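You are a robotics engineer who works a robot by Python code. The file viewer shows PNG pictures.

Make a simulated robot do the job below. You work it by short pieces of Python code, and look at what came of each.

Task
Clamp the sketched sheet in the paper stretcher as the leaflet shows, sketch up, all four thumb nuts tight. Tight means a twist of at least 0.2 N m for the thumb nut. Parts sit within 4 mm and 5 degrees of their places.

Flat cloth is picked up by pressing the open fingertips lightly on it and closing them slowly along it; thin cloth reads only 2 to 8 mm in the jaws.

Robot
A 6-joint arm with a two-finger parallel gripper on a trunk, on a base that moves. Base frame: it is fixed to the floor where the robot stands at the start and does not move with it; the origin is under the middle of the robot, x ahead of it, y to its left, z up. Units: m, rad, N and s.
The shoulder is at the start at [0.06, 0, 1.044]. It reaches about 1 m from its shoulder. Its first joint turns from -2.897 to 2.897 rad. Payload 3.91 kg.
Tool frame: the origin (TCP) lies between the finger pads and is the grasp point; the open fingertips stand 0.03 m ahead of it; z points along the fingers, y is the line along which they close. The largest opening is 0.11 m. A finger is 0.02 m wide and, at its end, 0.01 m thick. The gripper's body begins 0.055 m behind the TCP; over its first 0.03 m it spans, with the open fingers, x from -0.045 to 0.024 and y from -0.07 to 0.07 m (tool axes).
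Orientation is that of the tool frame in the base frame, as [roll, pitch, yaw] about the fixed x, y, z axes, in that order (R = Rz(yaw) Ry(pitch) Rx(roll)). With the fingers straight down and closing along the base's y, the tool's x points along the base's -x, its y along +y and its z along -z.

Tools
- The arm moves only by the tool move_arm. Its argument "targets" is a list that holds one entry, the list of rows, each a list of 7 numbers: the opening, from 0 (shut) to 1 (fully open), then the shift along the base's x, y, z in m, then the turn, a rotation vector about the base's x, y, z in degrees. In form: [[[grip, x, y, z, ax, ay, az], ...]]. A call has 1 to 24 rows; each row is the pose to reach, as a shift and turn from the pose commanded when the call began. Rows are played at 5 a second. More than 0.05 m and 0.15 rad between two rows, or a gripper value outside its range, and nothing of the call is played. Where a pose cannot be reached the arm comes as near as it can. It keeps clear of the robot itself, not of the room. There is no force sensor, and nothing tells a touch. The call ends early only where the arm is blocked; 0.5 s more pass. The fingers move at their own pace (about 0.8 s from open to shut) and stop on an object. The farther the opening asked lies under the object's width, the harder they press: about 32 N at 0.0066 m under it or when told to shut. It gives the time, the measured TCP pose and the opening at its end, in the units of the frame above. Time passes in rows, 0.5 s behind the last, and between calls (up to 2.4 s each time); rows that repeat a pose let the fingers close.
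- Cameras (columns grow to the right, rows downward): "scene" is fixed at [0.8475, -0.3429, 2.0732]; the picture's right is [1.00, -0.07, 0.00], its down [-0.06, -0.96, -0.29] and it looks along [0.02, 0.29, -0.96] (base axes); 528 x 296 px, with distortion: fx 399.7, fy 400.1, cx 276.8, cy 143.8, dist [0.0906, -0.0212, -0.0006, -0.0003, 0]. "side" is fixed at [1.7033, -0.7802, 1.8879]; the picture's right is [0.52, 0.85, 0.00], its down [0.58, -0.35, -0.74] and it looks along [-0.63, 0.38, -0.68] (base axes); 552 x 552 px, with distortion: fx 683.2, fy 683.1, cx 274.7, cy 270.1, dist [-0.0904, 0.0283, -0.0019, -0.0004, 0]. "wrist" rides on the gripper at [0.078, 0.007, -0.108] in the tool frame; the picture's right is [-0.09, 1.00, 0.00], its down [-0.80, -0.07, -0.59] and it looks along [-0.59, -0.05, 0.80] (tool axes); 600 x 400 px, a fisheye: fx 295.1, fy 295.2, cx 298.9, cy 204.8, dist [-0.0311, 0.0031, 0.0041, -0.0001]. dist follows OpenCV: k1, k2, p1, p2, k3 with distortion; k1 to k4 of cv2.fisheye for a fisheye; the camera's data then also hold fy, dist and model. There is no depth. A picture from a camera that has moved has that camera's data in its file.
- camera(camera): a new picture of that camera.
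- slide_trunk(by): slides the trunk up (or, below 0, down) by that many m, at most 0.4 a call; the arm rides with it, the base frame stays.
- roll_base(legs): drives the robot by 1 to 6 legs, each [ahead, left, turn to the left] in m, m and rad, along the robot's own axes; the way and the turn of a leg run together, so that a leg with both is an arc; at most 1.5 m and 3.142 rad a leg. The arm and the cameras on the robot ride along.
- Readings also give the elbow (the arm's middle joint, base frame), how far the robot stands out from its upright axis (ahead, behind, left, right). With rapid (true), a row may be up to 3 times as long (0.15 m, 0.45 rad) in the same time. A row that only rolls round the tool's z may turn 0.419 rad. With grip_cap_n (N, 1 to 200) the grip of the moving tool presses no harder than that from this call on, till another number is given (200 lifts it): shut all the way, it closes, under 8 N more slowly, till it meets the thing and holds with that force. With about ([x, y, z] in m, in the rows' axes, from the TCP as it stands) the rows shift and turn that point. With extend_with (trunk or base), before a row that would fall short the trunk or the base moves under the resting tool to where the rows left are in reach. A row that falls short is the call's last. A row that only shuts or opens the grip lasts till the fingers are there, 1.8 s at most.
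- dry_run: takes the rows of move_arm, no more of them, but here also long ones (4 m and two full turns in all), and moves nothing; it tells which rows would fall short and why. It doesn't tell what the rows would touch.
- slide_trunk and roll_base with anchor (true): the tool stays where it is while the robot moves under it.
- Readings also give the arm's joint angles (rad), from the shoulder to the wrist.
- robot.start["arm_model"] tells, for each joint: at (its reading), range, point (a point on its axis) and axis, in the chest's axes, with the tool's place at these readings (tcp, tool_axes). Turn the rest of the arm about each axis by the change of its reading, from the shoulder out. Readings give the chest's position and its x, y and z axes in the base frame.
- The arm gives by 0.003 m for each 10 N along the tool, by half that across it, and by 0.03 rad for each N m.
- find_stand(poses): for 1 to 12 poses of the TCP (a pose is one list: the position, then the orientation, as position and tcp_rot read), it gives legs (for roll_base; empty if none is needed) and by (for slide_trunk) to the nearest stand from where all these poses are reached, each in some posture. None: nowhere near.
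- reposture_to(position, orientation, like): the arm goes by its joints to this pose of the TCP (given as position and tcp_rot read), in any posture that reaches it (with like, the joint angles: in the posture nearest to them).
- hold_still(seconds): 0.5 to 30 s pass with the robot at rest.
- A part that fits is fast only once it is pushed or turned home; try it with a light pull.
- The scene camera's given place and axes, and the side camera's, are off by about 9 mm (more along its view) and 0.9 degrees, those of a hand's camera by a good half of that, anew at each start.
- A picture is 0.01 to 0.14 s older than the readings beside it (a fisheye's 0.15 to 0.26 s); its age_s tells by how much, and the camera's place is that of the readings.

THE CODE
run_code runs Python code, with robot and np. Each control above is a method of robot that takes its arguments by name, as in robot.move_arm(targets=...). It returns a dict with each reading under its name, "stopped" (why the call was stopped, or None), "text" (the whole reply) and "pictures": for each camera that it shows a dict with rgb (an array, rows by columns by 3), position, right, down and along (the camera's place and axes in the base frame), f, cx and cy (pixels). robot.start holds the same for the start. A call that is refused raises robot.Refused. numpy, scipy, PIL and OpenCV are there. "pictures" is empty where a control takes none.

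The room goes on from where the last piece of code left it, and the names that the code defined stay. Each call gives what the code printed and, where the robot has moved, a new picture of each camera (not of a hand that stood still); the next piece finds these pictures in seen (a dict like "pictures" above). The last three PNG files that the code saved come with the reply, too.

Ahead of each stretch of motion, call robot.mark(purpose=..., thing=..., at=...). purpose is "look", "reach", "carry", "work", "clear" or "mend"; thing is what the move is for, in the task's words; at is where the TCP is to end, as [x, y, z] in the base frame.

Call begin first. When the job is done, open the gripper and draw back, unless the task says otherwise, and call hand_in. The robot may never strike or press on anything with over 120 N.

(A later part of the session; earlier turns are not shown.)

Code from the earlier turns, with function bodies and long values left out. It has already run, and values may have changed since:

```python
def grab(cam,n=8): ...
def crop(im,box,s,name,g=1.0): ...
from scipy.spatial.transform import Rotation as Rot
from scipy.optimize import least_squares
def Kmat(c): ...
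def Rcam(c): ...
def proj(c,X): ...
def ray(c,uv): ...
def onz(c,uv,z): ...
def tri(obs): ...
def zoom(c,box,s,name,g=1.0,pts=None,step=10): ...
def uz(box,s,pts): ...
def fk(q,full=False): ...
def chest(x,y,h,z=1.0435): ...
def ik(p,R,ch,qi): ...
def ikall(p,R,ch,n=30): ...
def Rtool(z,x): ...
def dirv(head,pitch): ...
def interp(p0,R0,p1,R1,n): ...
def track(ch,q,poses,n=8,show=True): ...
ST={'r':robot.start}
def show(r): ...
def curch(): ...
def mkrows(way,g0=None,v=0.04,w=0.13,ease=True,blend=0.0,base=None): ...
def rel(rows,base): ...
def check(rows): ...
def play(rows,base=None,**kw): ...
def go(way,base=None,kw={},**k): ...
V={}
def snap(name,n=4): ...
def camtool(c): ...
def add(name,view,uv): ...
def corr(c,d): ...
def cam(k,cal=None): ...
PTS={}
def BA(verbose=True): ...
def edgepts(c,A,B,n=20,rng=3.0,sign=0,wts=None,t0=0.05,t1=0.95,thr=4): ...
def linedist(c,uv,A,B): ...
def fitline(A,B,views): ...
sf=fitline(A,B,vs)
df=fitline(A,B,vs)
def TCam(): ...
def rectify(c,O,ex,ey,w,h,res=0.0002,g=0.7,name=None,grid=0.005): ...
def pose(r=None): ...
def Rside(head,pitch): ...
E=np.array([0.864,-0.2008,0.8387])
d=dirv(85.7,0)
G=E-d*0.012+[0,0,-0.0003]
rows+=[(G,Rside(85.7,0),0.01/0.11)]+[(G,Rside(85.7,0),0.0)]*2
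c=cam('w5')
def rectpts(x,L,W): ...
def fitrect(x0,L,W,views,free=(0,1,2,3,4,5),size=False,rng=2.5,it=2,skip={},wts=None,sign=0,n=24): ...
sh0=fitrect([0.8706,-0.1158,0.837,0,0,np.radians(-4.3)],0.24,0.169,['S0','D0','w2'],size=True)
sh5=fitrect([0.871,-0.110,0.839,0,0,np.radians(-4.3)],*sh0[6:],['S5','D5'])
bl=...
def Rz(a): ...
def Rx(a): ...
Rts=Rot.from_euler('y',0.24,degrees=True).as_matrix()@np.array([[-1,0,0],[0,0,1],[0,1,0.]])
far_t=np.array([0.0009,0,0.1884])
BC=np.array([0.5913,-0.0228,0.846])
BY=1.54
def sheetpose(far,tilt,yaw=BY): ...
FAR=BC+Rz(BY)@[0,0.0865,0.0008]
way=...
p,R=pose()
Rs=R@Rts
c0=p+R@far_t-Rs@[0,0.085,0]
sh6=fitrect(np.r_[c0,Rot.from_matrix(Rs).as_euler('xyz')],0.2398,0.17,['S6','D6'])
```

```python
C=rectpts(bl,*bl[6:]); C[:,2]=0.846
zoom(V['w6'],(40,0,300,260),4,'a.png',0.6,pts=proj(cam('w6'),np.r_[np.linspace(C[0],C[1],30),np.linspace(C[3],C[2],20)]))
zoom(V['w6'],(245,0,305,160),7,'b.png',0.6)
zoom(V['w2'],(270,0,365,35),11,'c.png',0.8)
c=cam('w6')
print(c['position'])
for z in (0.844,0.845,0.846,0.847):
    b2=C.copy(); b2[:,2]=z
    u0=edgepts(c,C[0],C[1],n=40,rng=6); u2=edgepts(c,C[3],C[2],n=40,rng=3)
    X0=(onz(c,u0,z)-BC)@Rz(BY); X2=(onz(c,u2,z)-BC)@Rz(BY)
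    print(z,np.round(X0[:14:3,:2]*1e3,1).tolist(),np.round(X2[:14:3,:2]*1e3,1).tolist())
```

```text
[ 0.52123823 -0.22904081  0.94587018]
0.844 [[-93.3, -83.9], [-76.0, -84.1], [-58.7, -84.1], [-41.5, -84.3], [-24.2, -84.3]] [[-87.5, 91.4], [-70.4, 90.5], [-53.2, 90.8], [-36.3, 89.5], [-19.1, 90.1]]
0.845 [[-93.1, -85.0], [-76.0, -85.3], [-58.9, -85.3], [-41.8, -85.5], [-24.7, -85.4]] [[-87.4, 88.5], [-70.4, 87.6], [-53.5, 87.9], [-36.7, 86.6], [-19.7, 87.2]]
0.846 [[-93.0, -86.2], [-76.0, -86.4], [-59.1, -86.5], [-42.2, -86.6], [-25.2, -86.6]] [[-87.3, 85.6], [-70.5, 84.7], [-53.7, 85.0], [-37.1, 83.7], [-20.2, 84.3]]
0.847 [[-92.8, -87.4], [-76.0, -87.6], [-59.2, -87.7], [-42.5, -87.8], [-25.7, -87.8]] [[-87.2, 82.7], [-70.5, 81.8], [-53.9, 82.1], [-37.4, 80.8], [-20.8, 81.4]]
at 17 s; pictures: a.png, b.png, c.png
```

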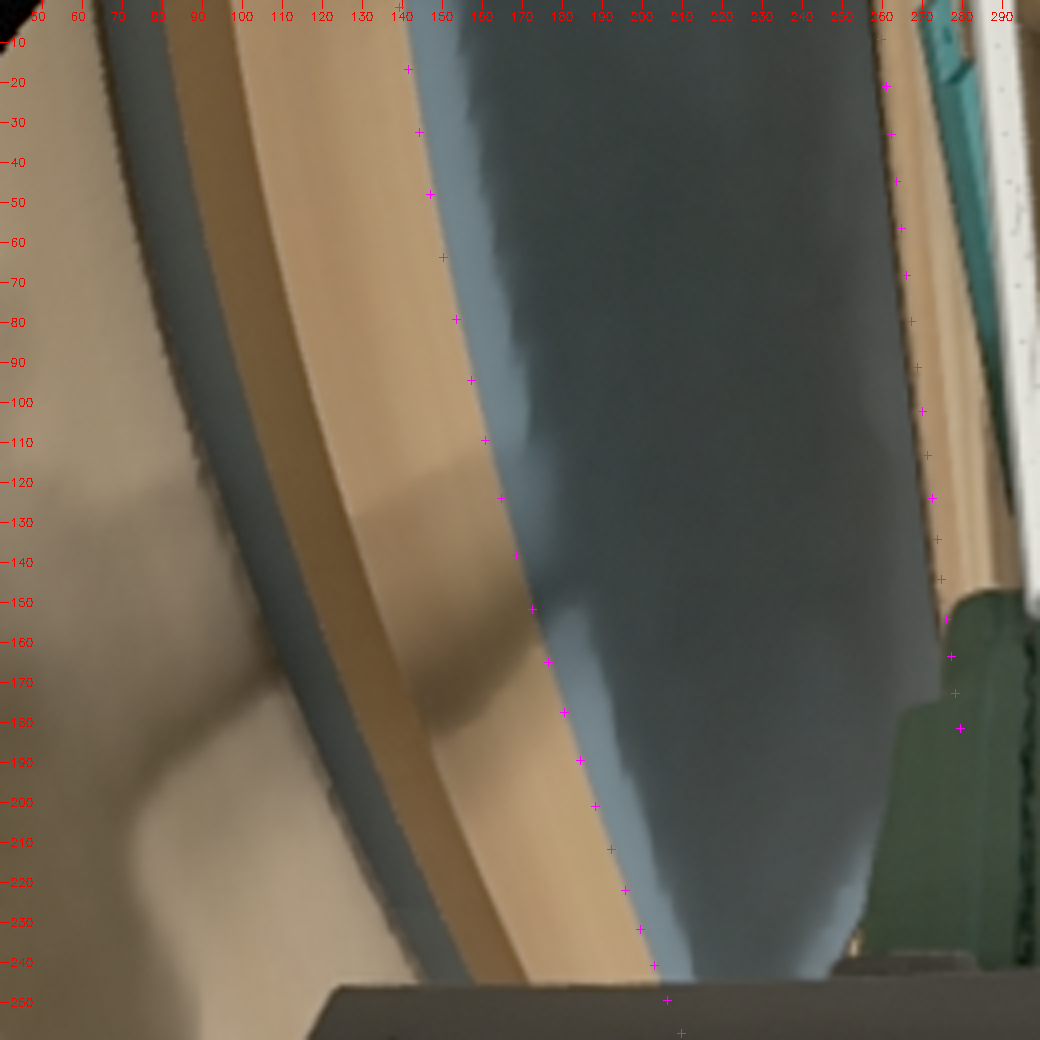

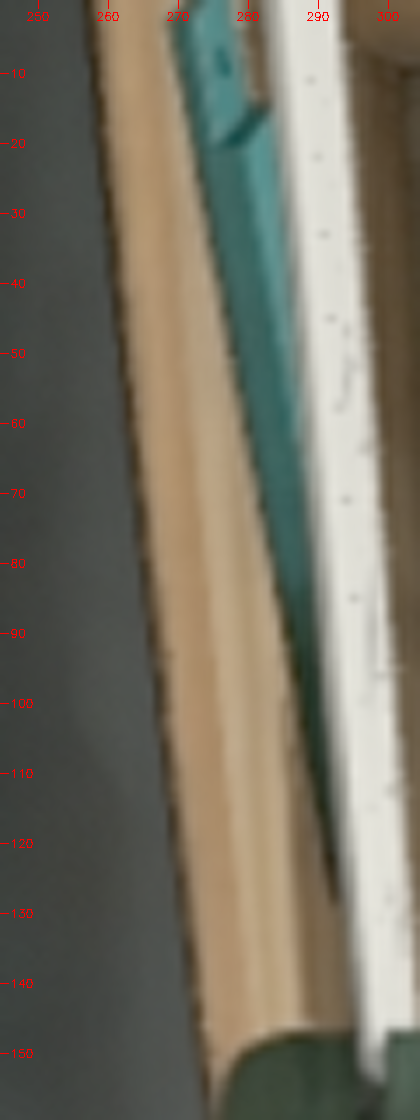

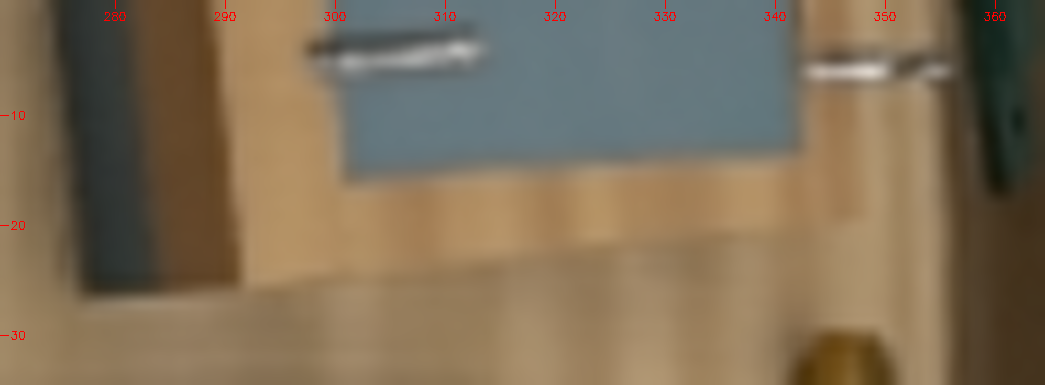

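```python
far_t=np.array([0.0023,0.0005,0.1884]); Rts=Rot.from_euler('y',0.3,degrees=True).as_matrix()@np.array([[-1,0,0],[0,0,1],[0,1,0.]])
FAR=BC+Rz(BY)@[0,0.0857,0]; FAR[2]=0.8465
r=go([(*sheetpose(FAR+[0,0,0.02],11.5),0),(*sheetpose(FAR,11.5),0)],v=0.01)
snap('w7'); V['S7']=grab('scene',4); V['D7']=grab('side',4)
p,R=pose(); Rs=R@Rts; c0=p+R@far_t-Rs@[0,0.085,0]
print('far by arm',np.round((p+R@far_t-BC)@Rz(BY)*1e3,1),Rot.from_matrix(Rs).as_euler('xyz',degrees=True))
sh7=fitrect(np.r_[c0,Rot.from_matrix(Rs).as_euler('xyz')],0.2398,0.17,['S7','D7'])
print('sheet in board',np.round((rectpts(sh7,*sh7[6:])-BC)@Rz(BY)*1e3,1))
zoom(V['w7'],(200,0,400,250),4,'a.png',0.7)
zoom(V['D7'],(220,160,400,280),6,'b.png')
```

```text
rows 5 end q [ 0.02  1.08  1.98  2.33  1.31 -1.51] err 0.0000 step 0.03 minJ6 1.25
{'stopped': None, 'time': 18.1, 'position': [0.5927, -0.1224, 0.8832], 'tcp_rot': [1.766, -0.002, -3.115], 'grip_width': 0.0001, 'joint angles': [0.017, 1.08, 0.0, 1.983, 2.325, 1.321, -1.511], 'robot x, y, heading': [0.3896, -0.6061, 0.81]}
miss mm [-3.1 -0.7  0.7] deg [0.18 0.16 0.3 ]
far by arm [-4.2 85.2  1.8] [-11.3177776    0.15410958   1.84440852]
centre [ 0.5902 -0.0207  0.8649] rpy [-11.18   0.55   1.94] size [0.2398 0.17  ] [('S7', 0, 22, -0.19), ('S7', 1, 24, -0.09), ('S7', 2, 24, -0.0), ('S7', 3, 24, -0.27), ('D7', 0, 22, 0.09), ('D7', 1, 24, -0.0), ('D7', 2, 24, -0.0), ('D7', 3, 24, 0.11)]
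sheet in board [[-120.2  -82.1   36.5]
 [ 119.6  -80.4   34.2]
 [ 118.1   86.4    1.2]
 [-121.7   84.7    3.5]]
at 18 s; pictures: scene, wrist, side, a.png, b.png
```

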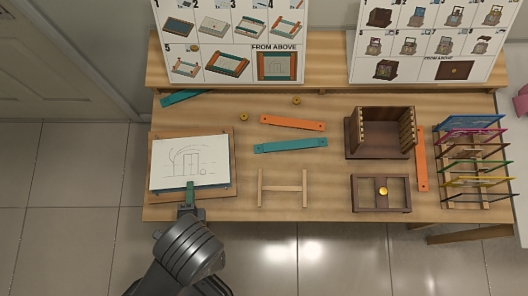

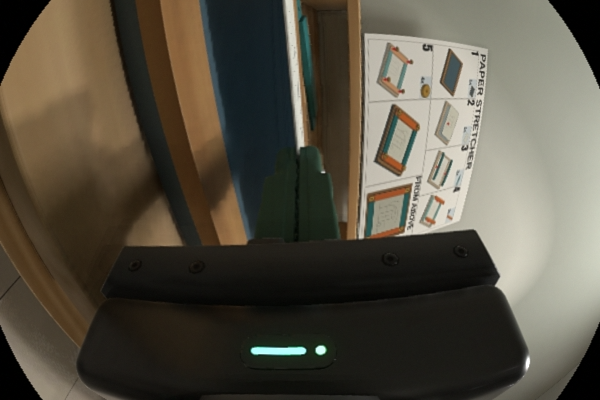

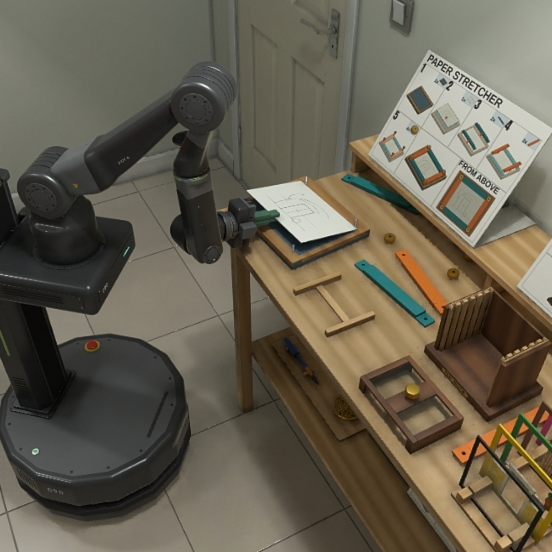

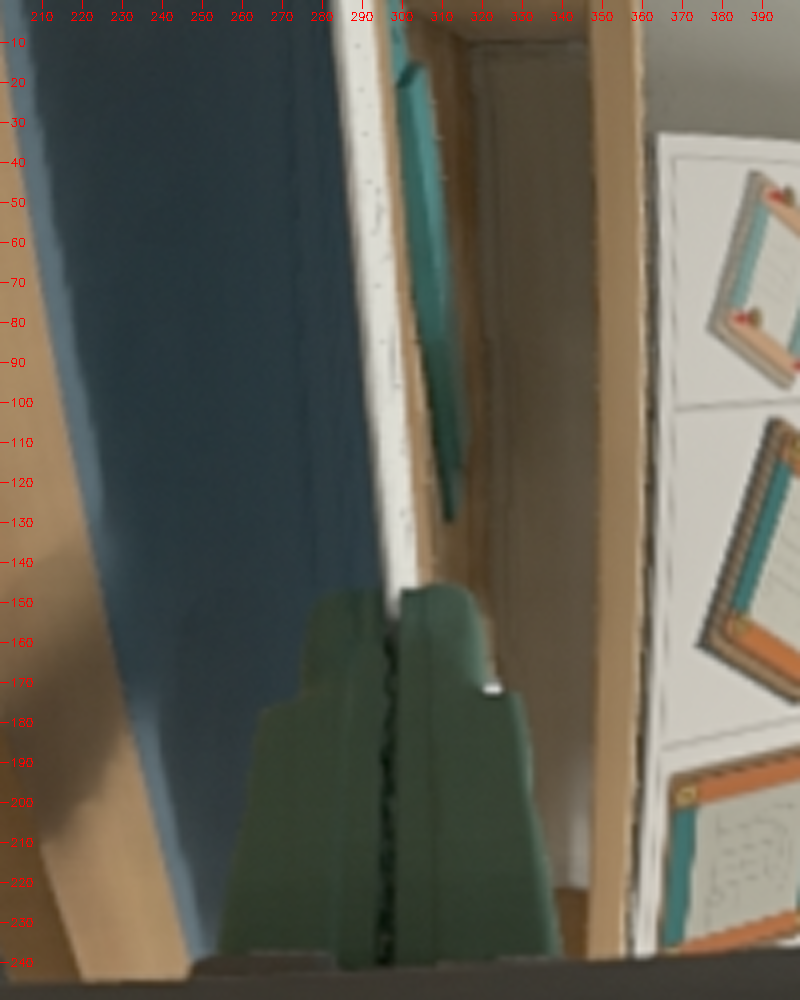

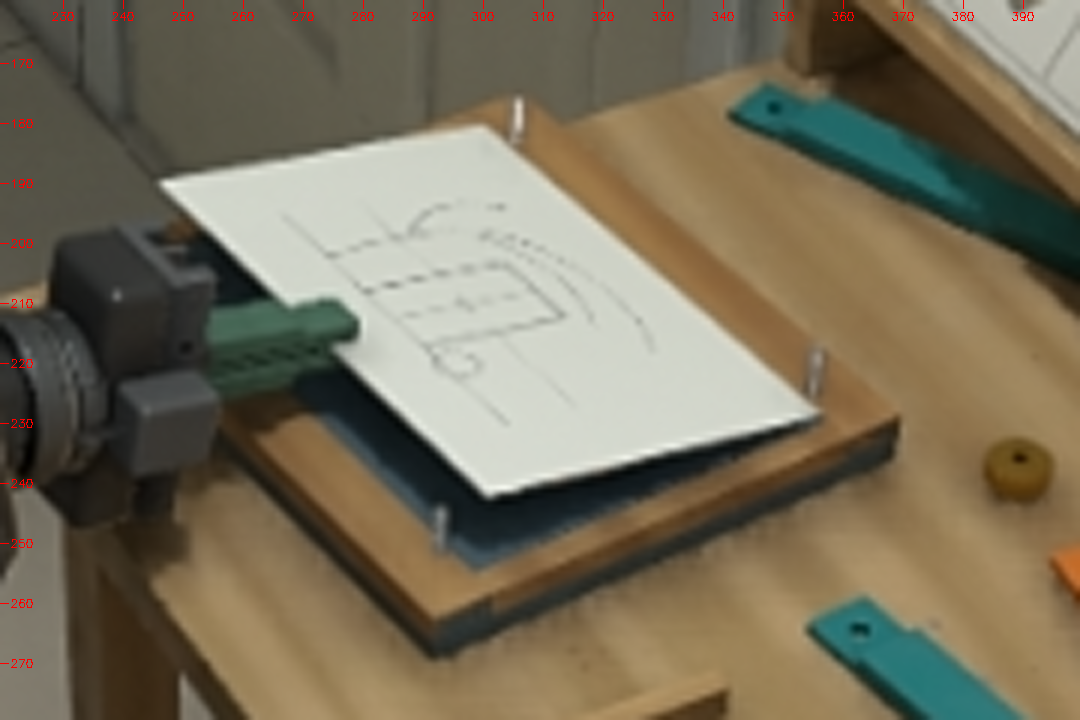

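```python
print(pose()[0],ST['r']['position'])
p,R=pose()
# present pose as the fixed cameras have it
Cn=rectpts(sh7,*sh7[6:]); 
R1=Rz(-0.35)@R; p1=p+[0.0005,0,-0.0015]
rows=[(p1,R1,0)]*2+[(p1,R1,g/0.11) for g in (0.007,0.014,0.02,0.022,0.022)]
ct=np.array([0,-0.011,0.0195])
c_start=p1+R1@ct; print('contact',c_start,(c_start-BC)@Rz(BY))
c_end=BC+Rz(BY)@[((c_start-BC)@Rz(BY))[0],-0.0825,0]; c_end[2]=0.8615
ax=Rz(BY)@[1,0,0]
for t in (0.2,0.45,0.7,0.9,1.0):
    Rk=Rot.from_rotvec(-ax*np.radians(16.5*t)).as_matrix()@R1; rows.append((c_start+(c_end-c_start)*t-Rk@ct,Rk,0.2))
pk=rows[-1][0]; back=Rz(BY)@[0,-1,0]
print('tip bottom',pk+Rk@[0,-0.021,0.03])
robot.mark(purpose='carry',thing='sketched sheet',at=[float(x) for x in pk])
check(rows); r=play(rows,base=(p,R))
V['S8']=grab('scene',4); V['D8']=grab('side',4); snap('w8')
sh8=fitrect(np.r_[BC+[0,0,0.008],np.radians([-5.6,0,BY])],0.2398,0.17,['S8','D8'])
print('sheet in board',np.round((rectpts(sh8,*sh8[6:])-BC)@Rz(BY)*1e3,1))
zoom(V['w8'],(200,0,400,250),4,'a.png',0.7)
zoom(V['D8'],(220,160,400,280),6,'b.png')
```

```text
[ 0.59220355 -0.12246933  0.88425606] [0.5927, -0.1224, 0.8832]
contact [ 0.59232397 -0.10551168  0.86814291] [-0.00119926 -0.08270932  0.02214291]
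tip bottom [ 0.59222387 -0.10068351  0.84775567]
rows 12 end q [-0.05  0.9   1.97  2.28  0.9  -1.34] err 0.0000 step 0.11 minJ6 0.90
{'stopped': None, 'time': 21.7, 'position': [0.5929, -0.1179, 0.8786], 'tcp_rot': [2.054, 0.001, -3.123], 'grip_width': 0.0222, 'joint angles': [-0.049, 0.908, 0.0, 1.97, 2.292, 0.901, -1.351], 'robot x, y, heading': [0.3896, -0.6061, 0.81]}
miss mm [ 0.7 -0.9 -1.4] deg [ 0.03 -0.1  -0.04]
centre [ 0.5924 -0.0206  0.8543] rpy [-5.38  0.28  1.7 ] size [0.2398 0.17  ] [('S8', 0, 23, -0.17), ('S8', 1, 24, -0.1), ('S8', 2, 24, 0.0), ('S8', 3, 24, -0.18), ('D8', 0, 18, 0.13), ('D8', 1, 24, 0.0), ('D8', 2, 24, -0.01), ('D8', 3, 21, 0.08)]
sheet in board [[-118.5  -82.8   16.9]
 [ 121.3  -82.1   15.7]
 [ 120.7   87.1   -0.3]
 [-119.1   86.4    0.9]]
at 22 s; pictures: scene, wrist, side, a.png, b.png
```

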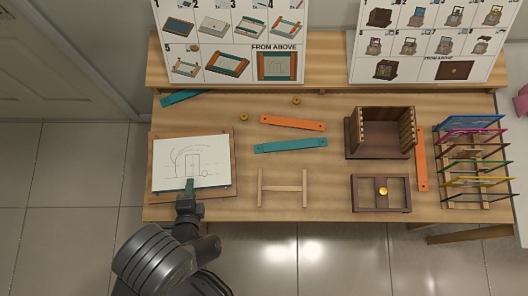

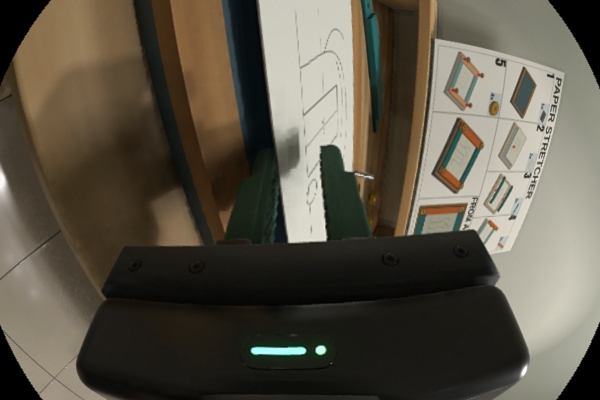

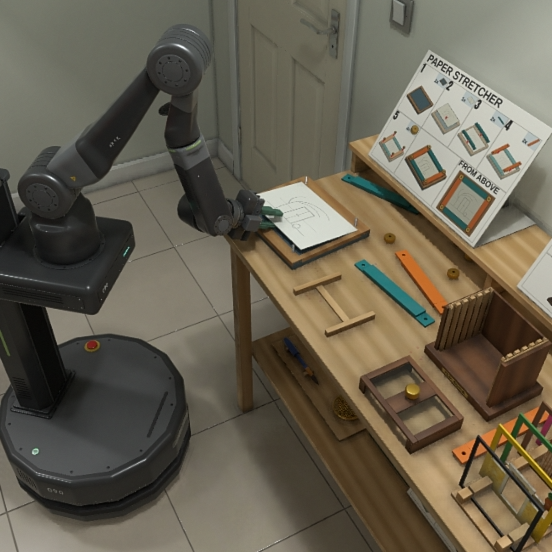

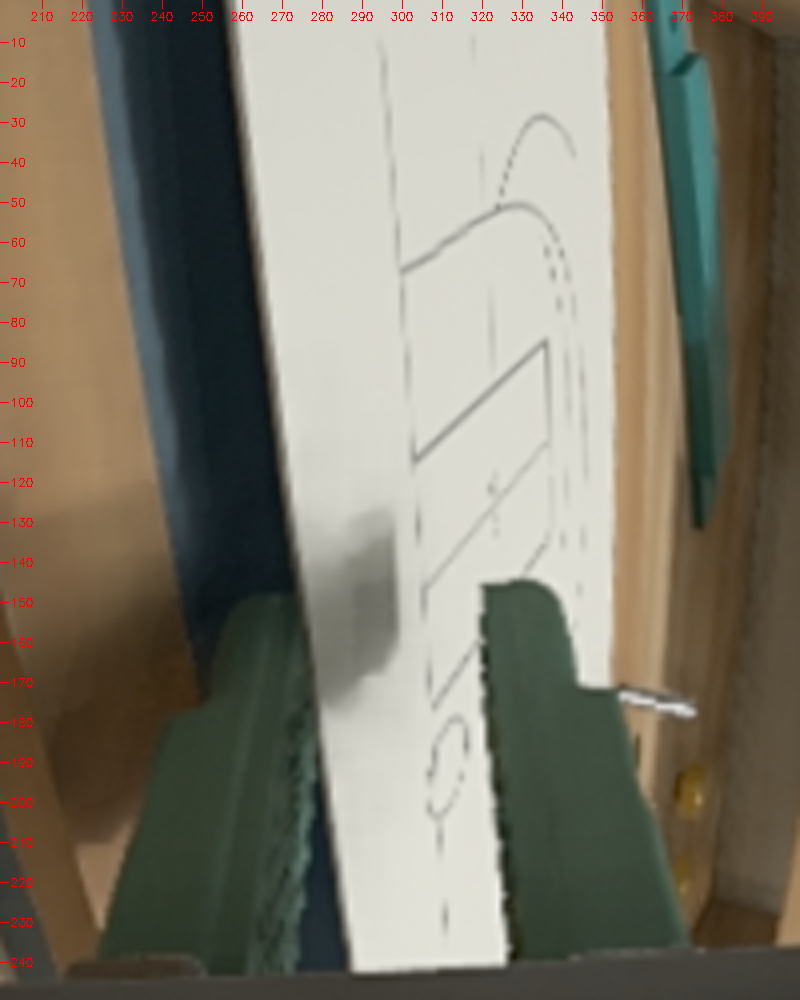

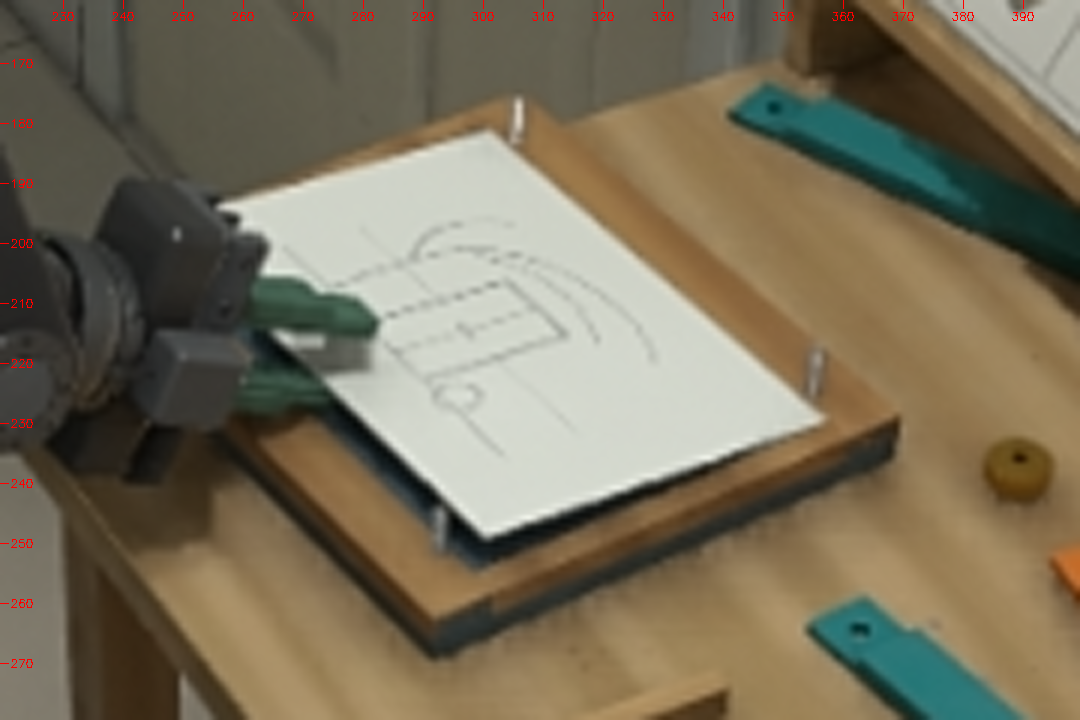

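```python
p,R=pose()
pe=p+back*0.035+[0,0,0.05]
robot.mark(purpose='clear',thing='sketched sheet',at=[float(x) for x in pe])
Re=Rot.from_rotvec(-ax*np.radians(12)).as_matrix()@R
rows=[(p+back*b+[0,0,z],R,0.2) for b,z in((0.005,0),(0.013,0),(0.021,0.001),(0.028,0.005))]
rows+=[(p+back*0.033+[0,0,0.022],Rot.from_rotvec(-ax*np.radians(4)).as_matrix()@R,0.25),(p+back*0.035+[0,0,0.042],Rot.from_rotvec(-ax*np.radians(9)).as_matrix()@R,0.3),(pe,Re,0.35)]
check(rows); r=play(rows,base=(p,R))
V['S9']=grab('scene',4); V['D9']=grab('side',4); snap('w9')
sh9=fitrect(np.r_[BC,np.radians([0,0,BY])],0.2398,0.17,['S9','D9'])
print('sheet in board',np.round((rectpts(sh9,*sh9[6:])-BC)@Rz(BY)*1e3,1))
zoom(V['w9'],(180,0,420,250),4,'a.png',0.7)
zoom(V['D9'],(220,160,400,280),6,'b.png')
```

```text
rows 7 end q [-0.09  0.61  1.98  1.91  0.54 -0.87] err 0.0000 step 0.22 minJ6 0.54
{'stopped': None, 'time': 23.4, 'position': [0.5956, -0.1545, 0.9307], 'tcp_rot': [2.259, 0.001, -3.121], 'grip_width': 0.0383, 'joint angles': [-0.086, 0.607, 0.0, 1.979, 1.906, 0.55, -0.874], 'robot x, y, heading': [0.3896, -0.6061, 0.81]}
miss mm [ 1.1 -0.7  1.9] deg [0.36 0.02 0.09]
centre [ 0.5922 -0.0209  0.8462] rpy [-0.14  0.15  1.63] size [0.2398 0.17  ] [('S9', 0, 24, -0.21), ('S9', 1, 24, -0.01), ('S9', 2, 24, 0.01), ('S9', 3, 24, -0.08), ('D9', 0, 22, 0.08), ('D9', 1, 24, 0.01), ('D9', 2, 24, -0.0), ('D9', 3, 21, 0.08)]
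sheet in board [[-1.189e+02 -8.340e+01  7.000e-01]
 [ 1.209e+02 -8.300e+01  1.000e-01]
 [ 1.207e+02  8.700e+01 -3.000e-01]
 [-1.191e+02  8.660e+01  3.000e-01]]
at 23 s; pictures: scene, wrist, side, a.png, b.png
```

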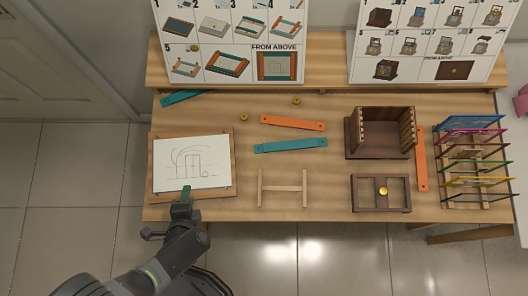

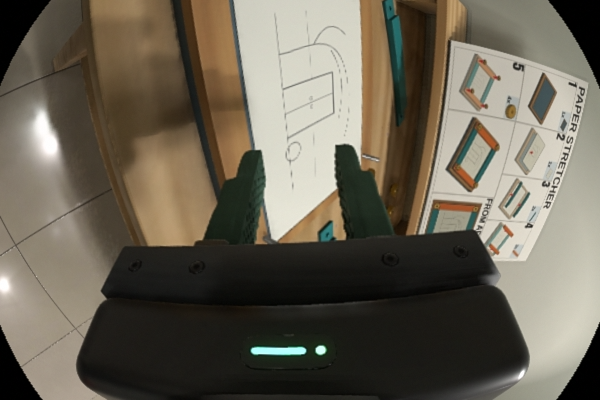

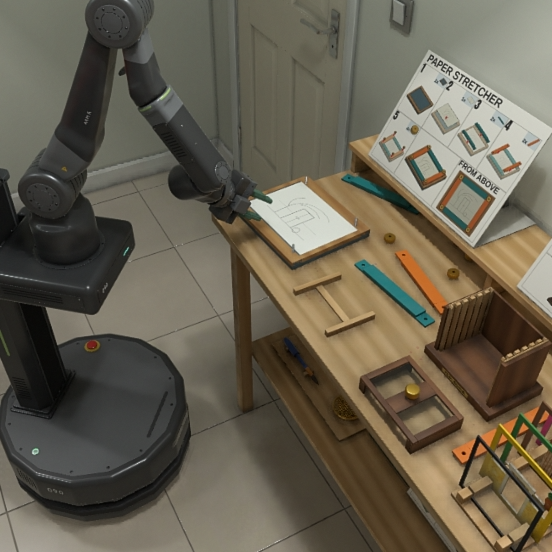

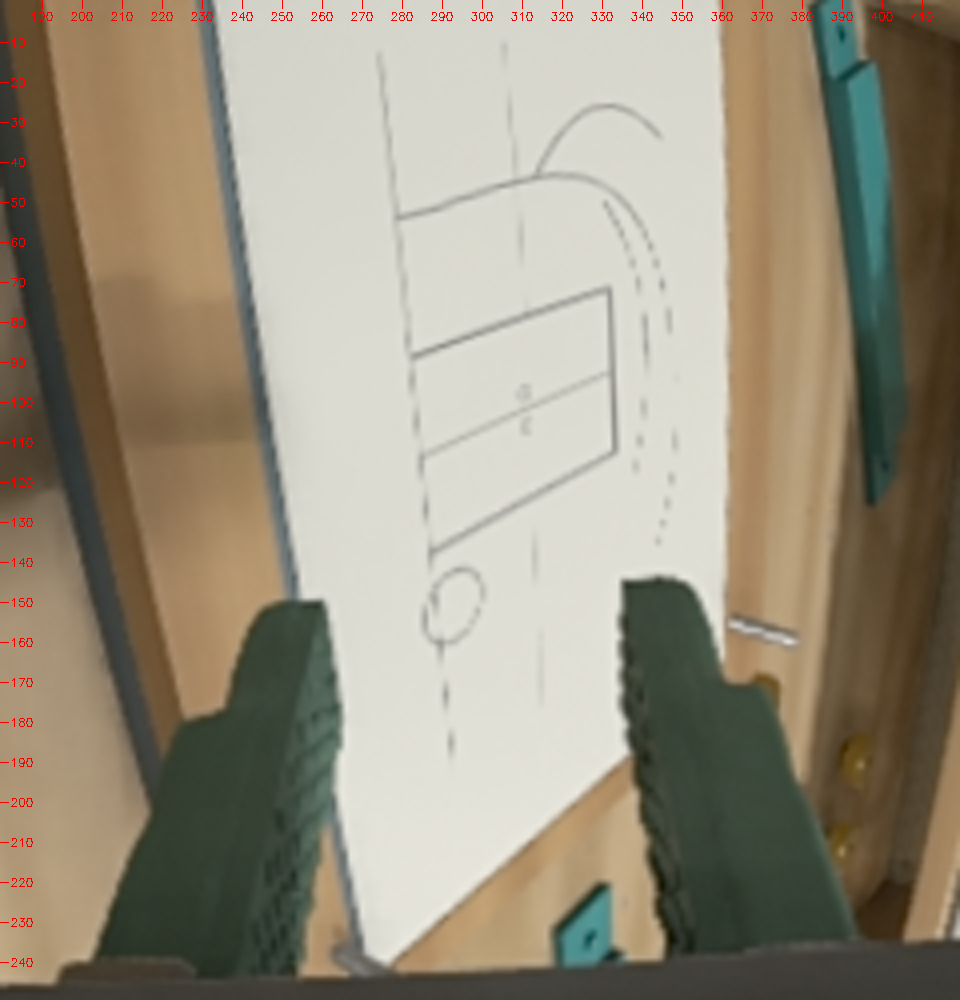

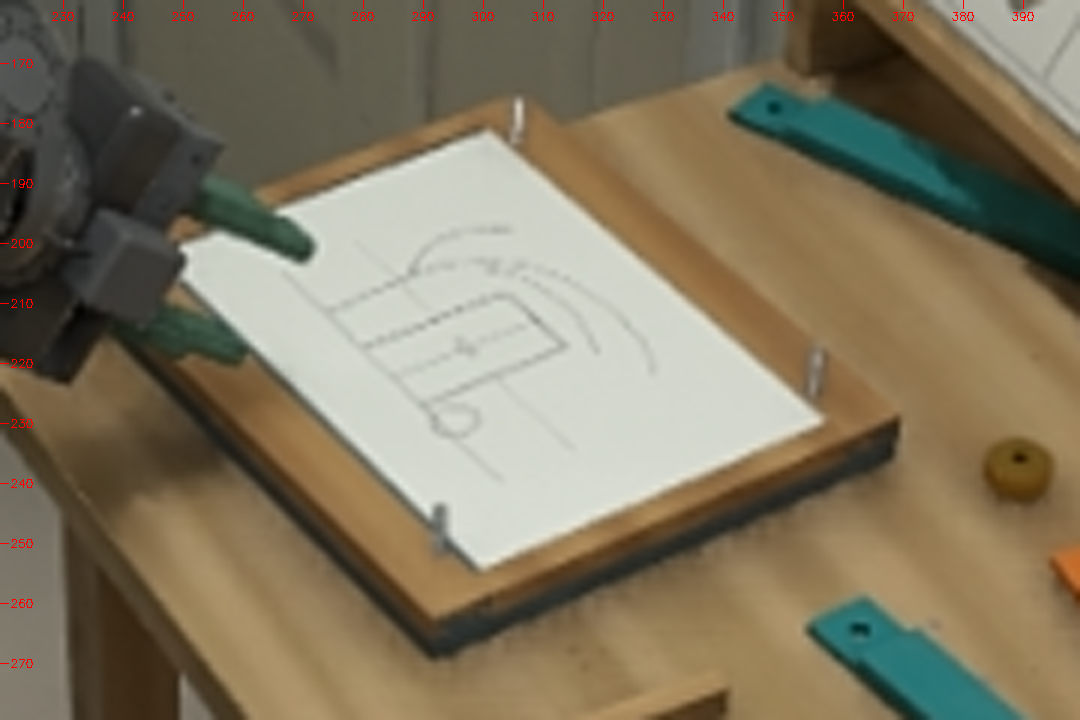

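```python
def Rdown(xhead):
    h=np.radians(xhead); return Rtool([0,0,-1],[np.cos(h),np.sin(h),0])
hL,hR=PTS['teal1_L'],PTS['teal1_R']; u=(hR-hL);u[2]=0;print(np.linalg.norm(u));u/=np.linalg.norm(u); a1=np.degrees(np.arctan2(u[1],u[0])); print(a1)
Gp=hL+u*0.070; Gp[2]=0.852
robot.mark(purpose='reach',thing='teal bar',at=[float(x) for x in Gp])
r=go([([0.70,-0.10,0.965],Rside(92,62),0.45),(Gp+[-0.005,0,0.085],Rdown(180+a1),0.5)],blend=1.5)
snap('w10')
zoom(V['w10'],(130,0,470,260),3,'a.png',0.8,pts=proj(cam('w10'),[hL,hR,PTS['or1_L'],PTS['or1_R']]))
rectify(cam('w10'),[0,0,0.8255],[1,0,0],[0,1,0],(0.77,1.04),(-0.02,0.15),res=0.00025,g=0.8,name='b.png',grid=0.01);
```

```text
0.21005684425003096
2.729007271359415
rows 10 end q [-0.2   1.18  0.55  0.    1.4   0.96] err 0.0000 step 0.58 minJ6 0.41
{'stopped': None, 'time': 25.8, 'position': [0.8645, 0.0196, 0.9384], 'tcp_rot': [-3.132, 0.004, -3.095], 'grip_width': 0.0542, 'joint angles': [-0.208, 1.168, 0.0, 0.585, -0.007, 1.391, 0.972], 'robot x, y, heading': [0.3896, -0.6061, 0.81]}
miss mm [-3.2 -1.2  1.3] deg [-0.36 -0.24 -0.  ]
at 26 s; pictures: scene, wrist, side, a.png, b.png
```

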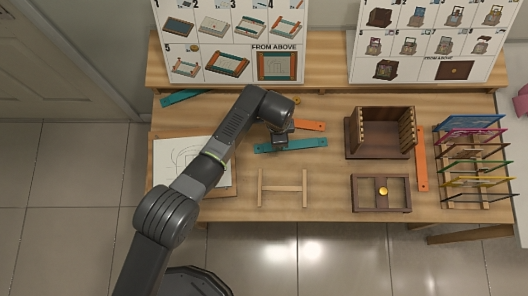

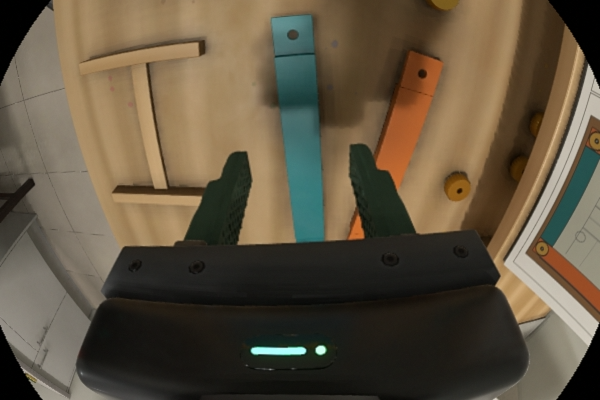

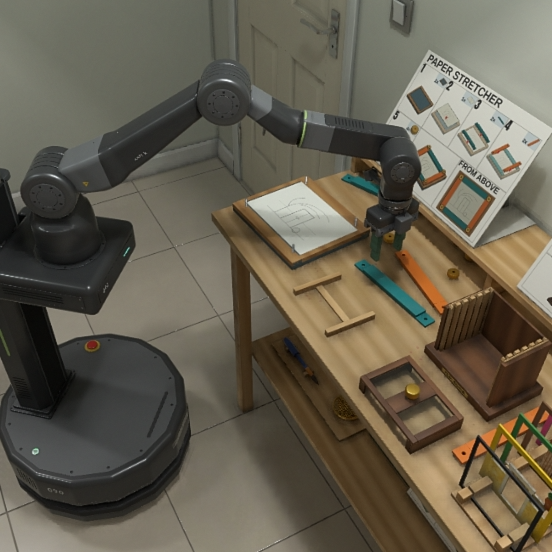

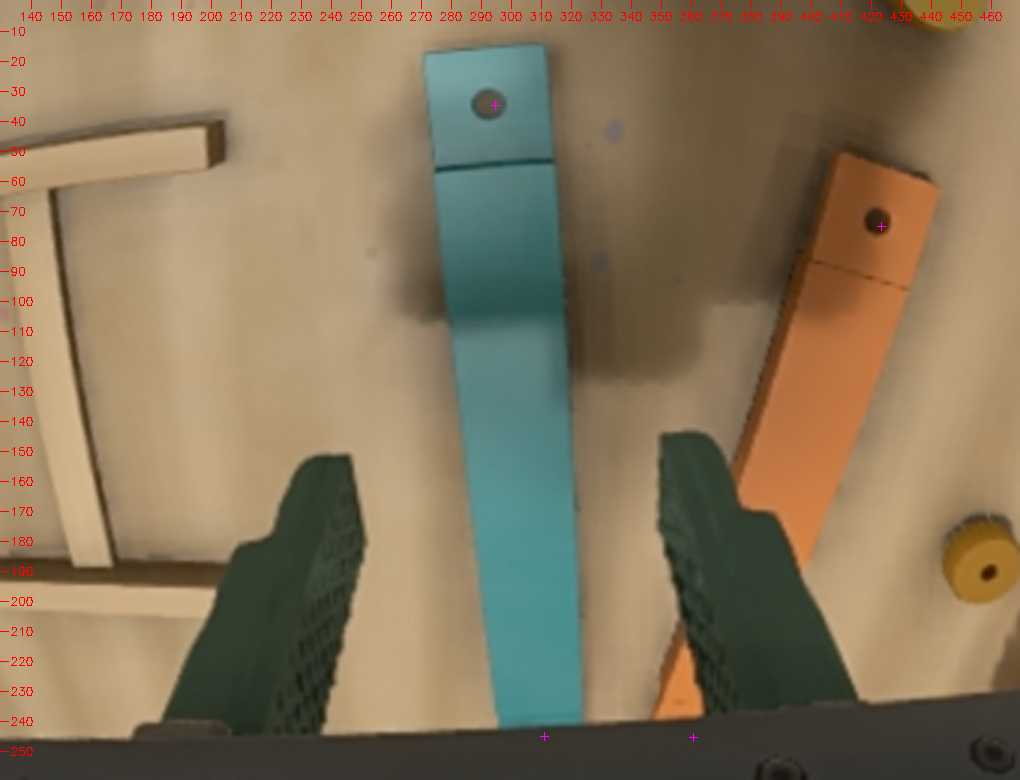

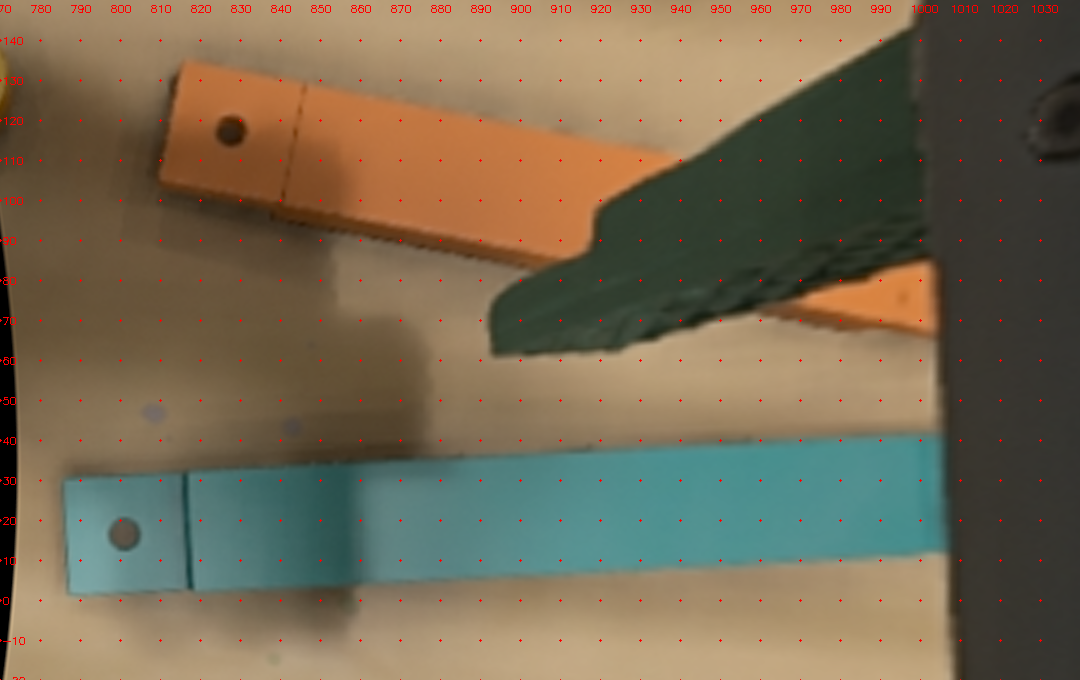

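```python
Gp=np.array([0.801,0.0172,0])+u*0.068; Gp[2]=0.8527; Rg=Rdown(180+a1+0.2)
rows=mkrows([(Gp+[0,0,0.02],Rg,0.45,0.03),(Gp,Rg,0.42,0.012)])
rows+=[(Gp,Rg,0.42),(Gp,Rg,0.0),(Gp,Rg,0.0)]
check(rows); r=play(rows)
snap('w11'); print(pose()[0])
tc=TCam(); tc['frgb']=V['w11']['frgb']
zoom(V['w11'],(180,0,420,260),3,'a.png',0.8)
rectify(tc,[0,0,0.027],[-1,0,0],[0,1,0],(-0.1,0.06),(-0.04,0.04),res=0.00015,g=0.7,name='b.png',grid=0.005);
```

```text
rows 8 end q [-0.2   1.27  0.61  0.    1.26  0.96] err 0.0000 step 0.05 minJ6 1.26
{'stopped': None, 'time': 28.7, 'position': [0.8715, 0.0215, 0.8505], 'tcp_rot': [-3.141, -0.001, -3.092], 'grip_width': 0.029, 'joint angles': [-0.199, 1.286, 0.0, 0.588, 0.0, 1.265, 0.962], 'robot x, y, heading': [0.3896, -0.6061, 0.81]}
miss mm [ 3.   2.  -1.3] deg [-0.08  0.05 -0.17]
[0.87187456 0.02239638 0.85144227]
at 29 s; pictures: scene, wrist, side, a.png, b.png
```

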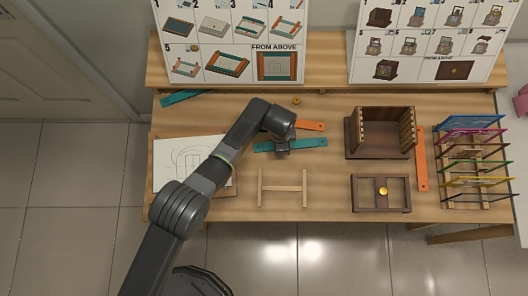

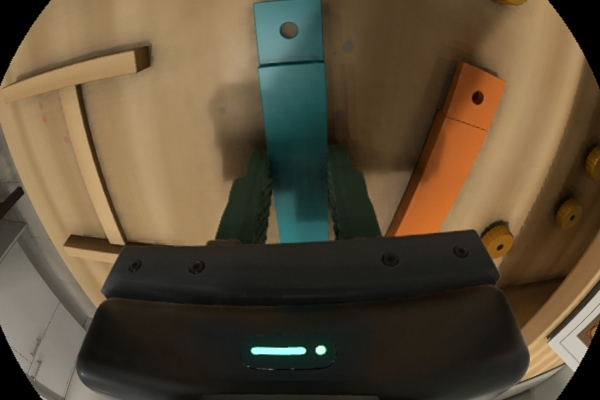

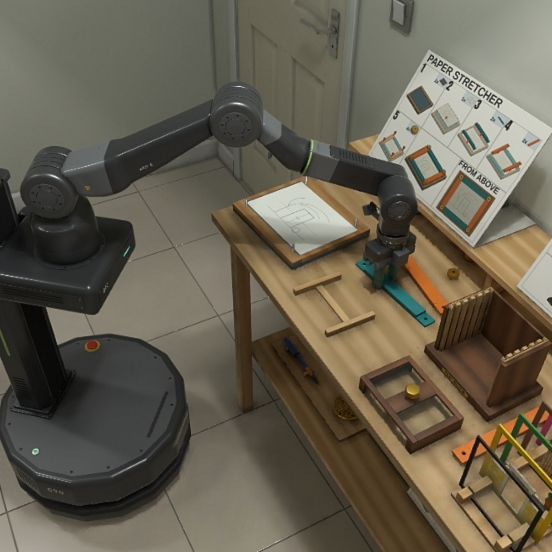

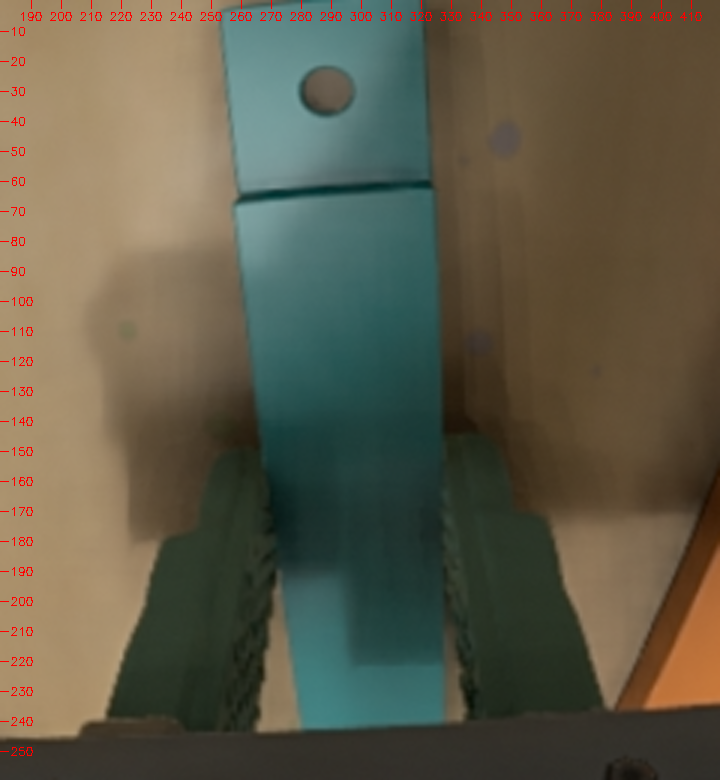

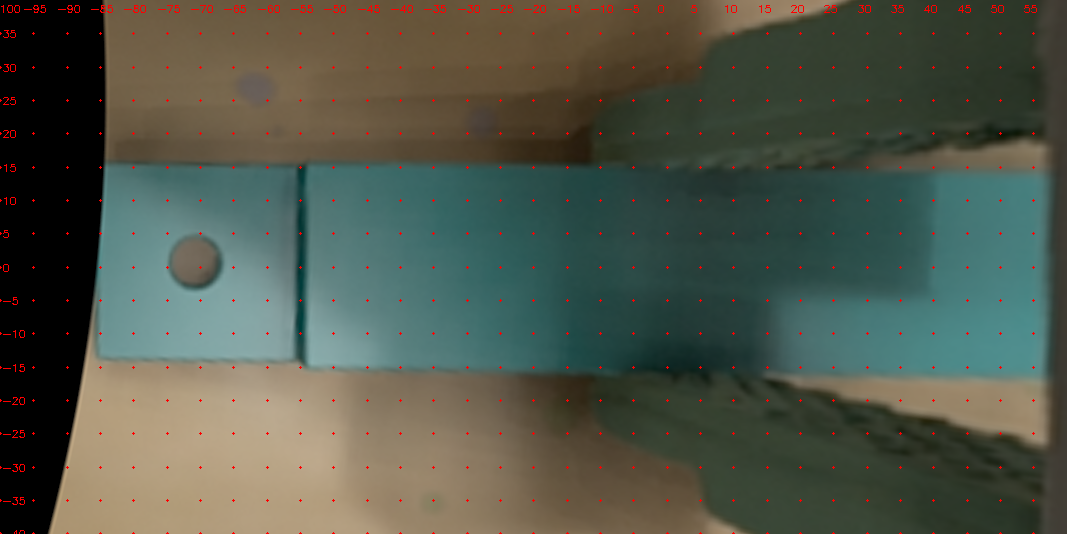

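```python
CMD={'p':np.array([0.8716,0.0218,0.8513]),'R':pose()[1]}
MISS=[]
def play(rows,base=None,**kw):
    n=len(rows); k=int(np.ceil(n/24)); m=int(np.ceil(n/k))
    for i in range(0,n,m):
        part=rows[i:i+m]
        r=robot.move_arm(targets=[rel(part,(CMD['p'],CMD['R']))],**kw); ST['r']=r; ST['g']=part[-1][2]; CMD['p'],CMD['R']=np.array(part[-1][0]),part[-1][1]
        if r['stopped'] or 'short' in r['text'] or 'block' in r['text']:
            print('!!',r['text']); break
    show(r); p,R=pose(); p2,R2=pose(r)
    m=np.r_[(p-CMD['p'])*1e3,Rot.from_matrix(R@CMD['R'].T).as_rotvec(degrees=True)]; MISS.append(m)
    print('miss cam',np.round(m,2),'reading',np.round((p2-CMD['p'])*1e3,1))
    return r
def go(way,kw={},**k):
    rows=mkrows(way,base=(CMD['p'],CMD['R']),**k)
    if check(rows)>0.003: print('NOT PLAYED'); return None
    return play(rows,**kw)
STUD={k:PTS['stud_%s_top'%k].copy() for k in('FL','FR','BL','BR')}
hole_t=np.array([0.071,0.001,0.026]); Rp=Rdown(180+2.2)
Pp=STUD['FL']-Rp@hole_t; Pp[2]=0.909
robot.mark(purpose='carry',thing='teal bar',at=[float(Pp[0]),float(Pp[1]),0.878])
p=CMD['p']
r=go([(p+[0,0,0.04],CMD['R'],0,0.02),(p+[-0.05,-0.025,0.075],CMD['R'],0),(Pp+[0.03,0.012,0.017],Rp,0),(Pp,Rp,0,0.015)],blend=1.0)
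snap('w12'); V['D12']=grab('side',4)
zoom(V['w12'],(230,0,350,90),8,'a.png',0.8,pts=proj(cam('w12'),[STUD['FL']]))
zoom(V['D12'],(220,160,400,280),6,'b.png')
```

```text
rows 14 end q [-0.61  0.7   1.66  0.    0.78  1.39] err 0.0000 step 0.14 minJ6 0.78
{'stopped': None, 'time': 32.6, 'position': [0.5604, -0.1159, 0.9074], 'tcp_rot': [3.141, 0.002, -3.102], 'grip_width': 0.029, 'joint angles': [-0.611, 0.702, 0.0, 1.658, 0.0, 0.778, 1.382], 'robot x, y, heading': [0.3896, -0.6061, 0.81]}
miss cam [-1.12  0.3  -0.11 -0.03  0.01  0.18] reading [ 0.2 -0.5 -1.6]
at 33 s; pictures: scene, wrist, side, a.png, b.png
```

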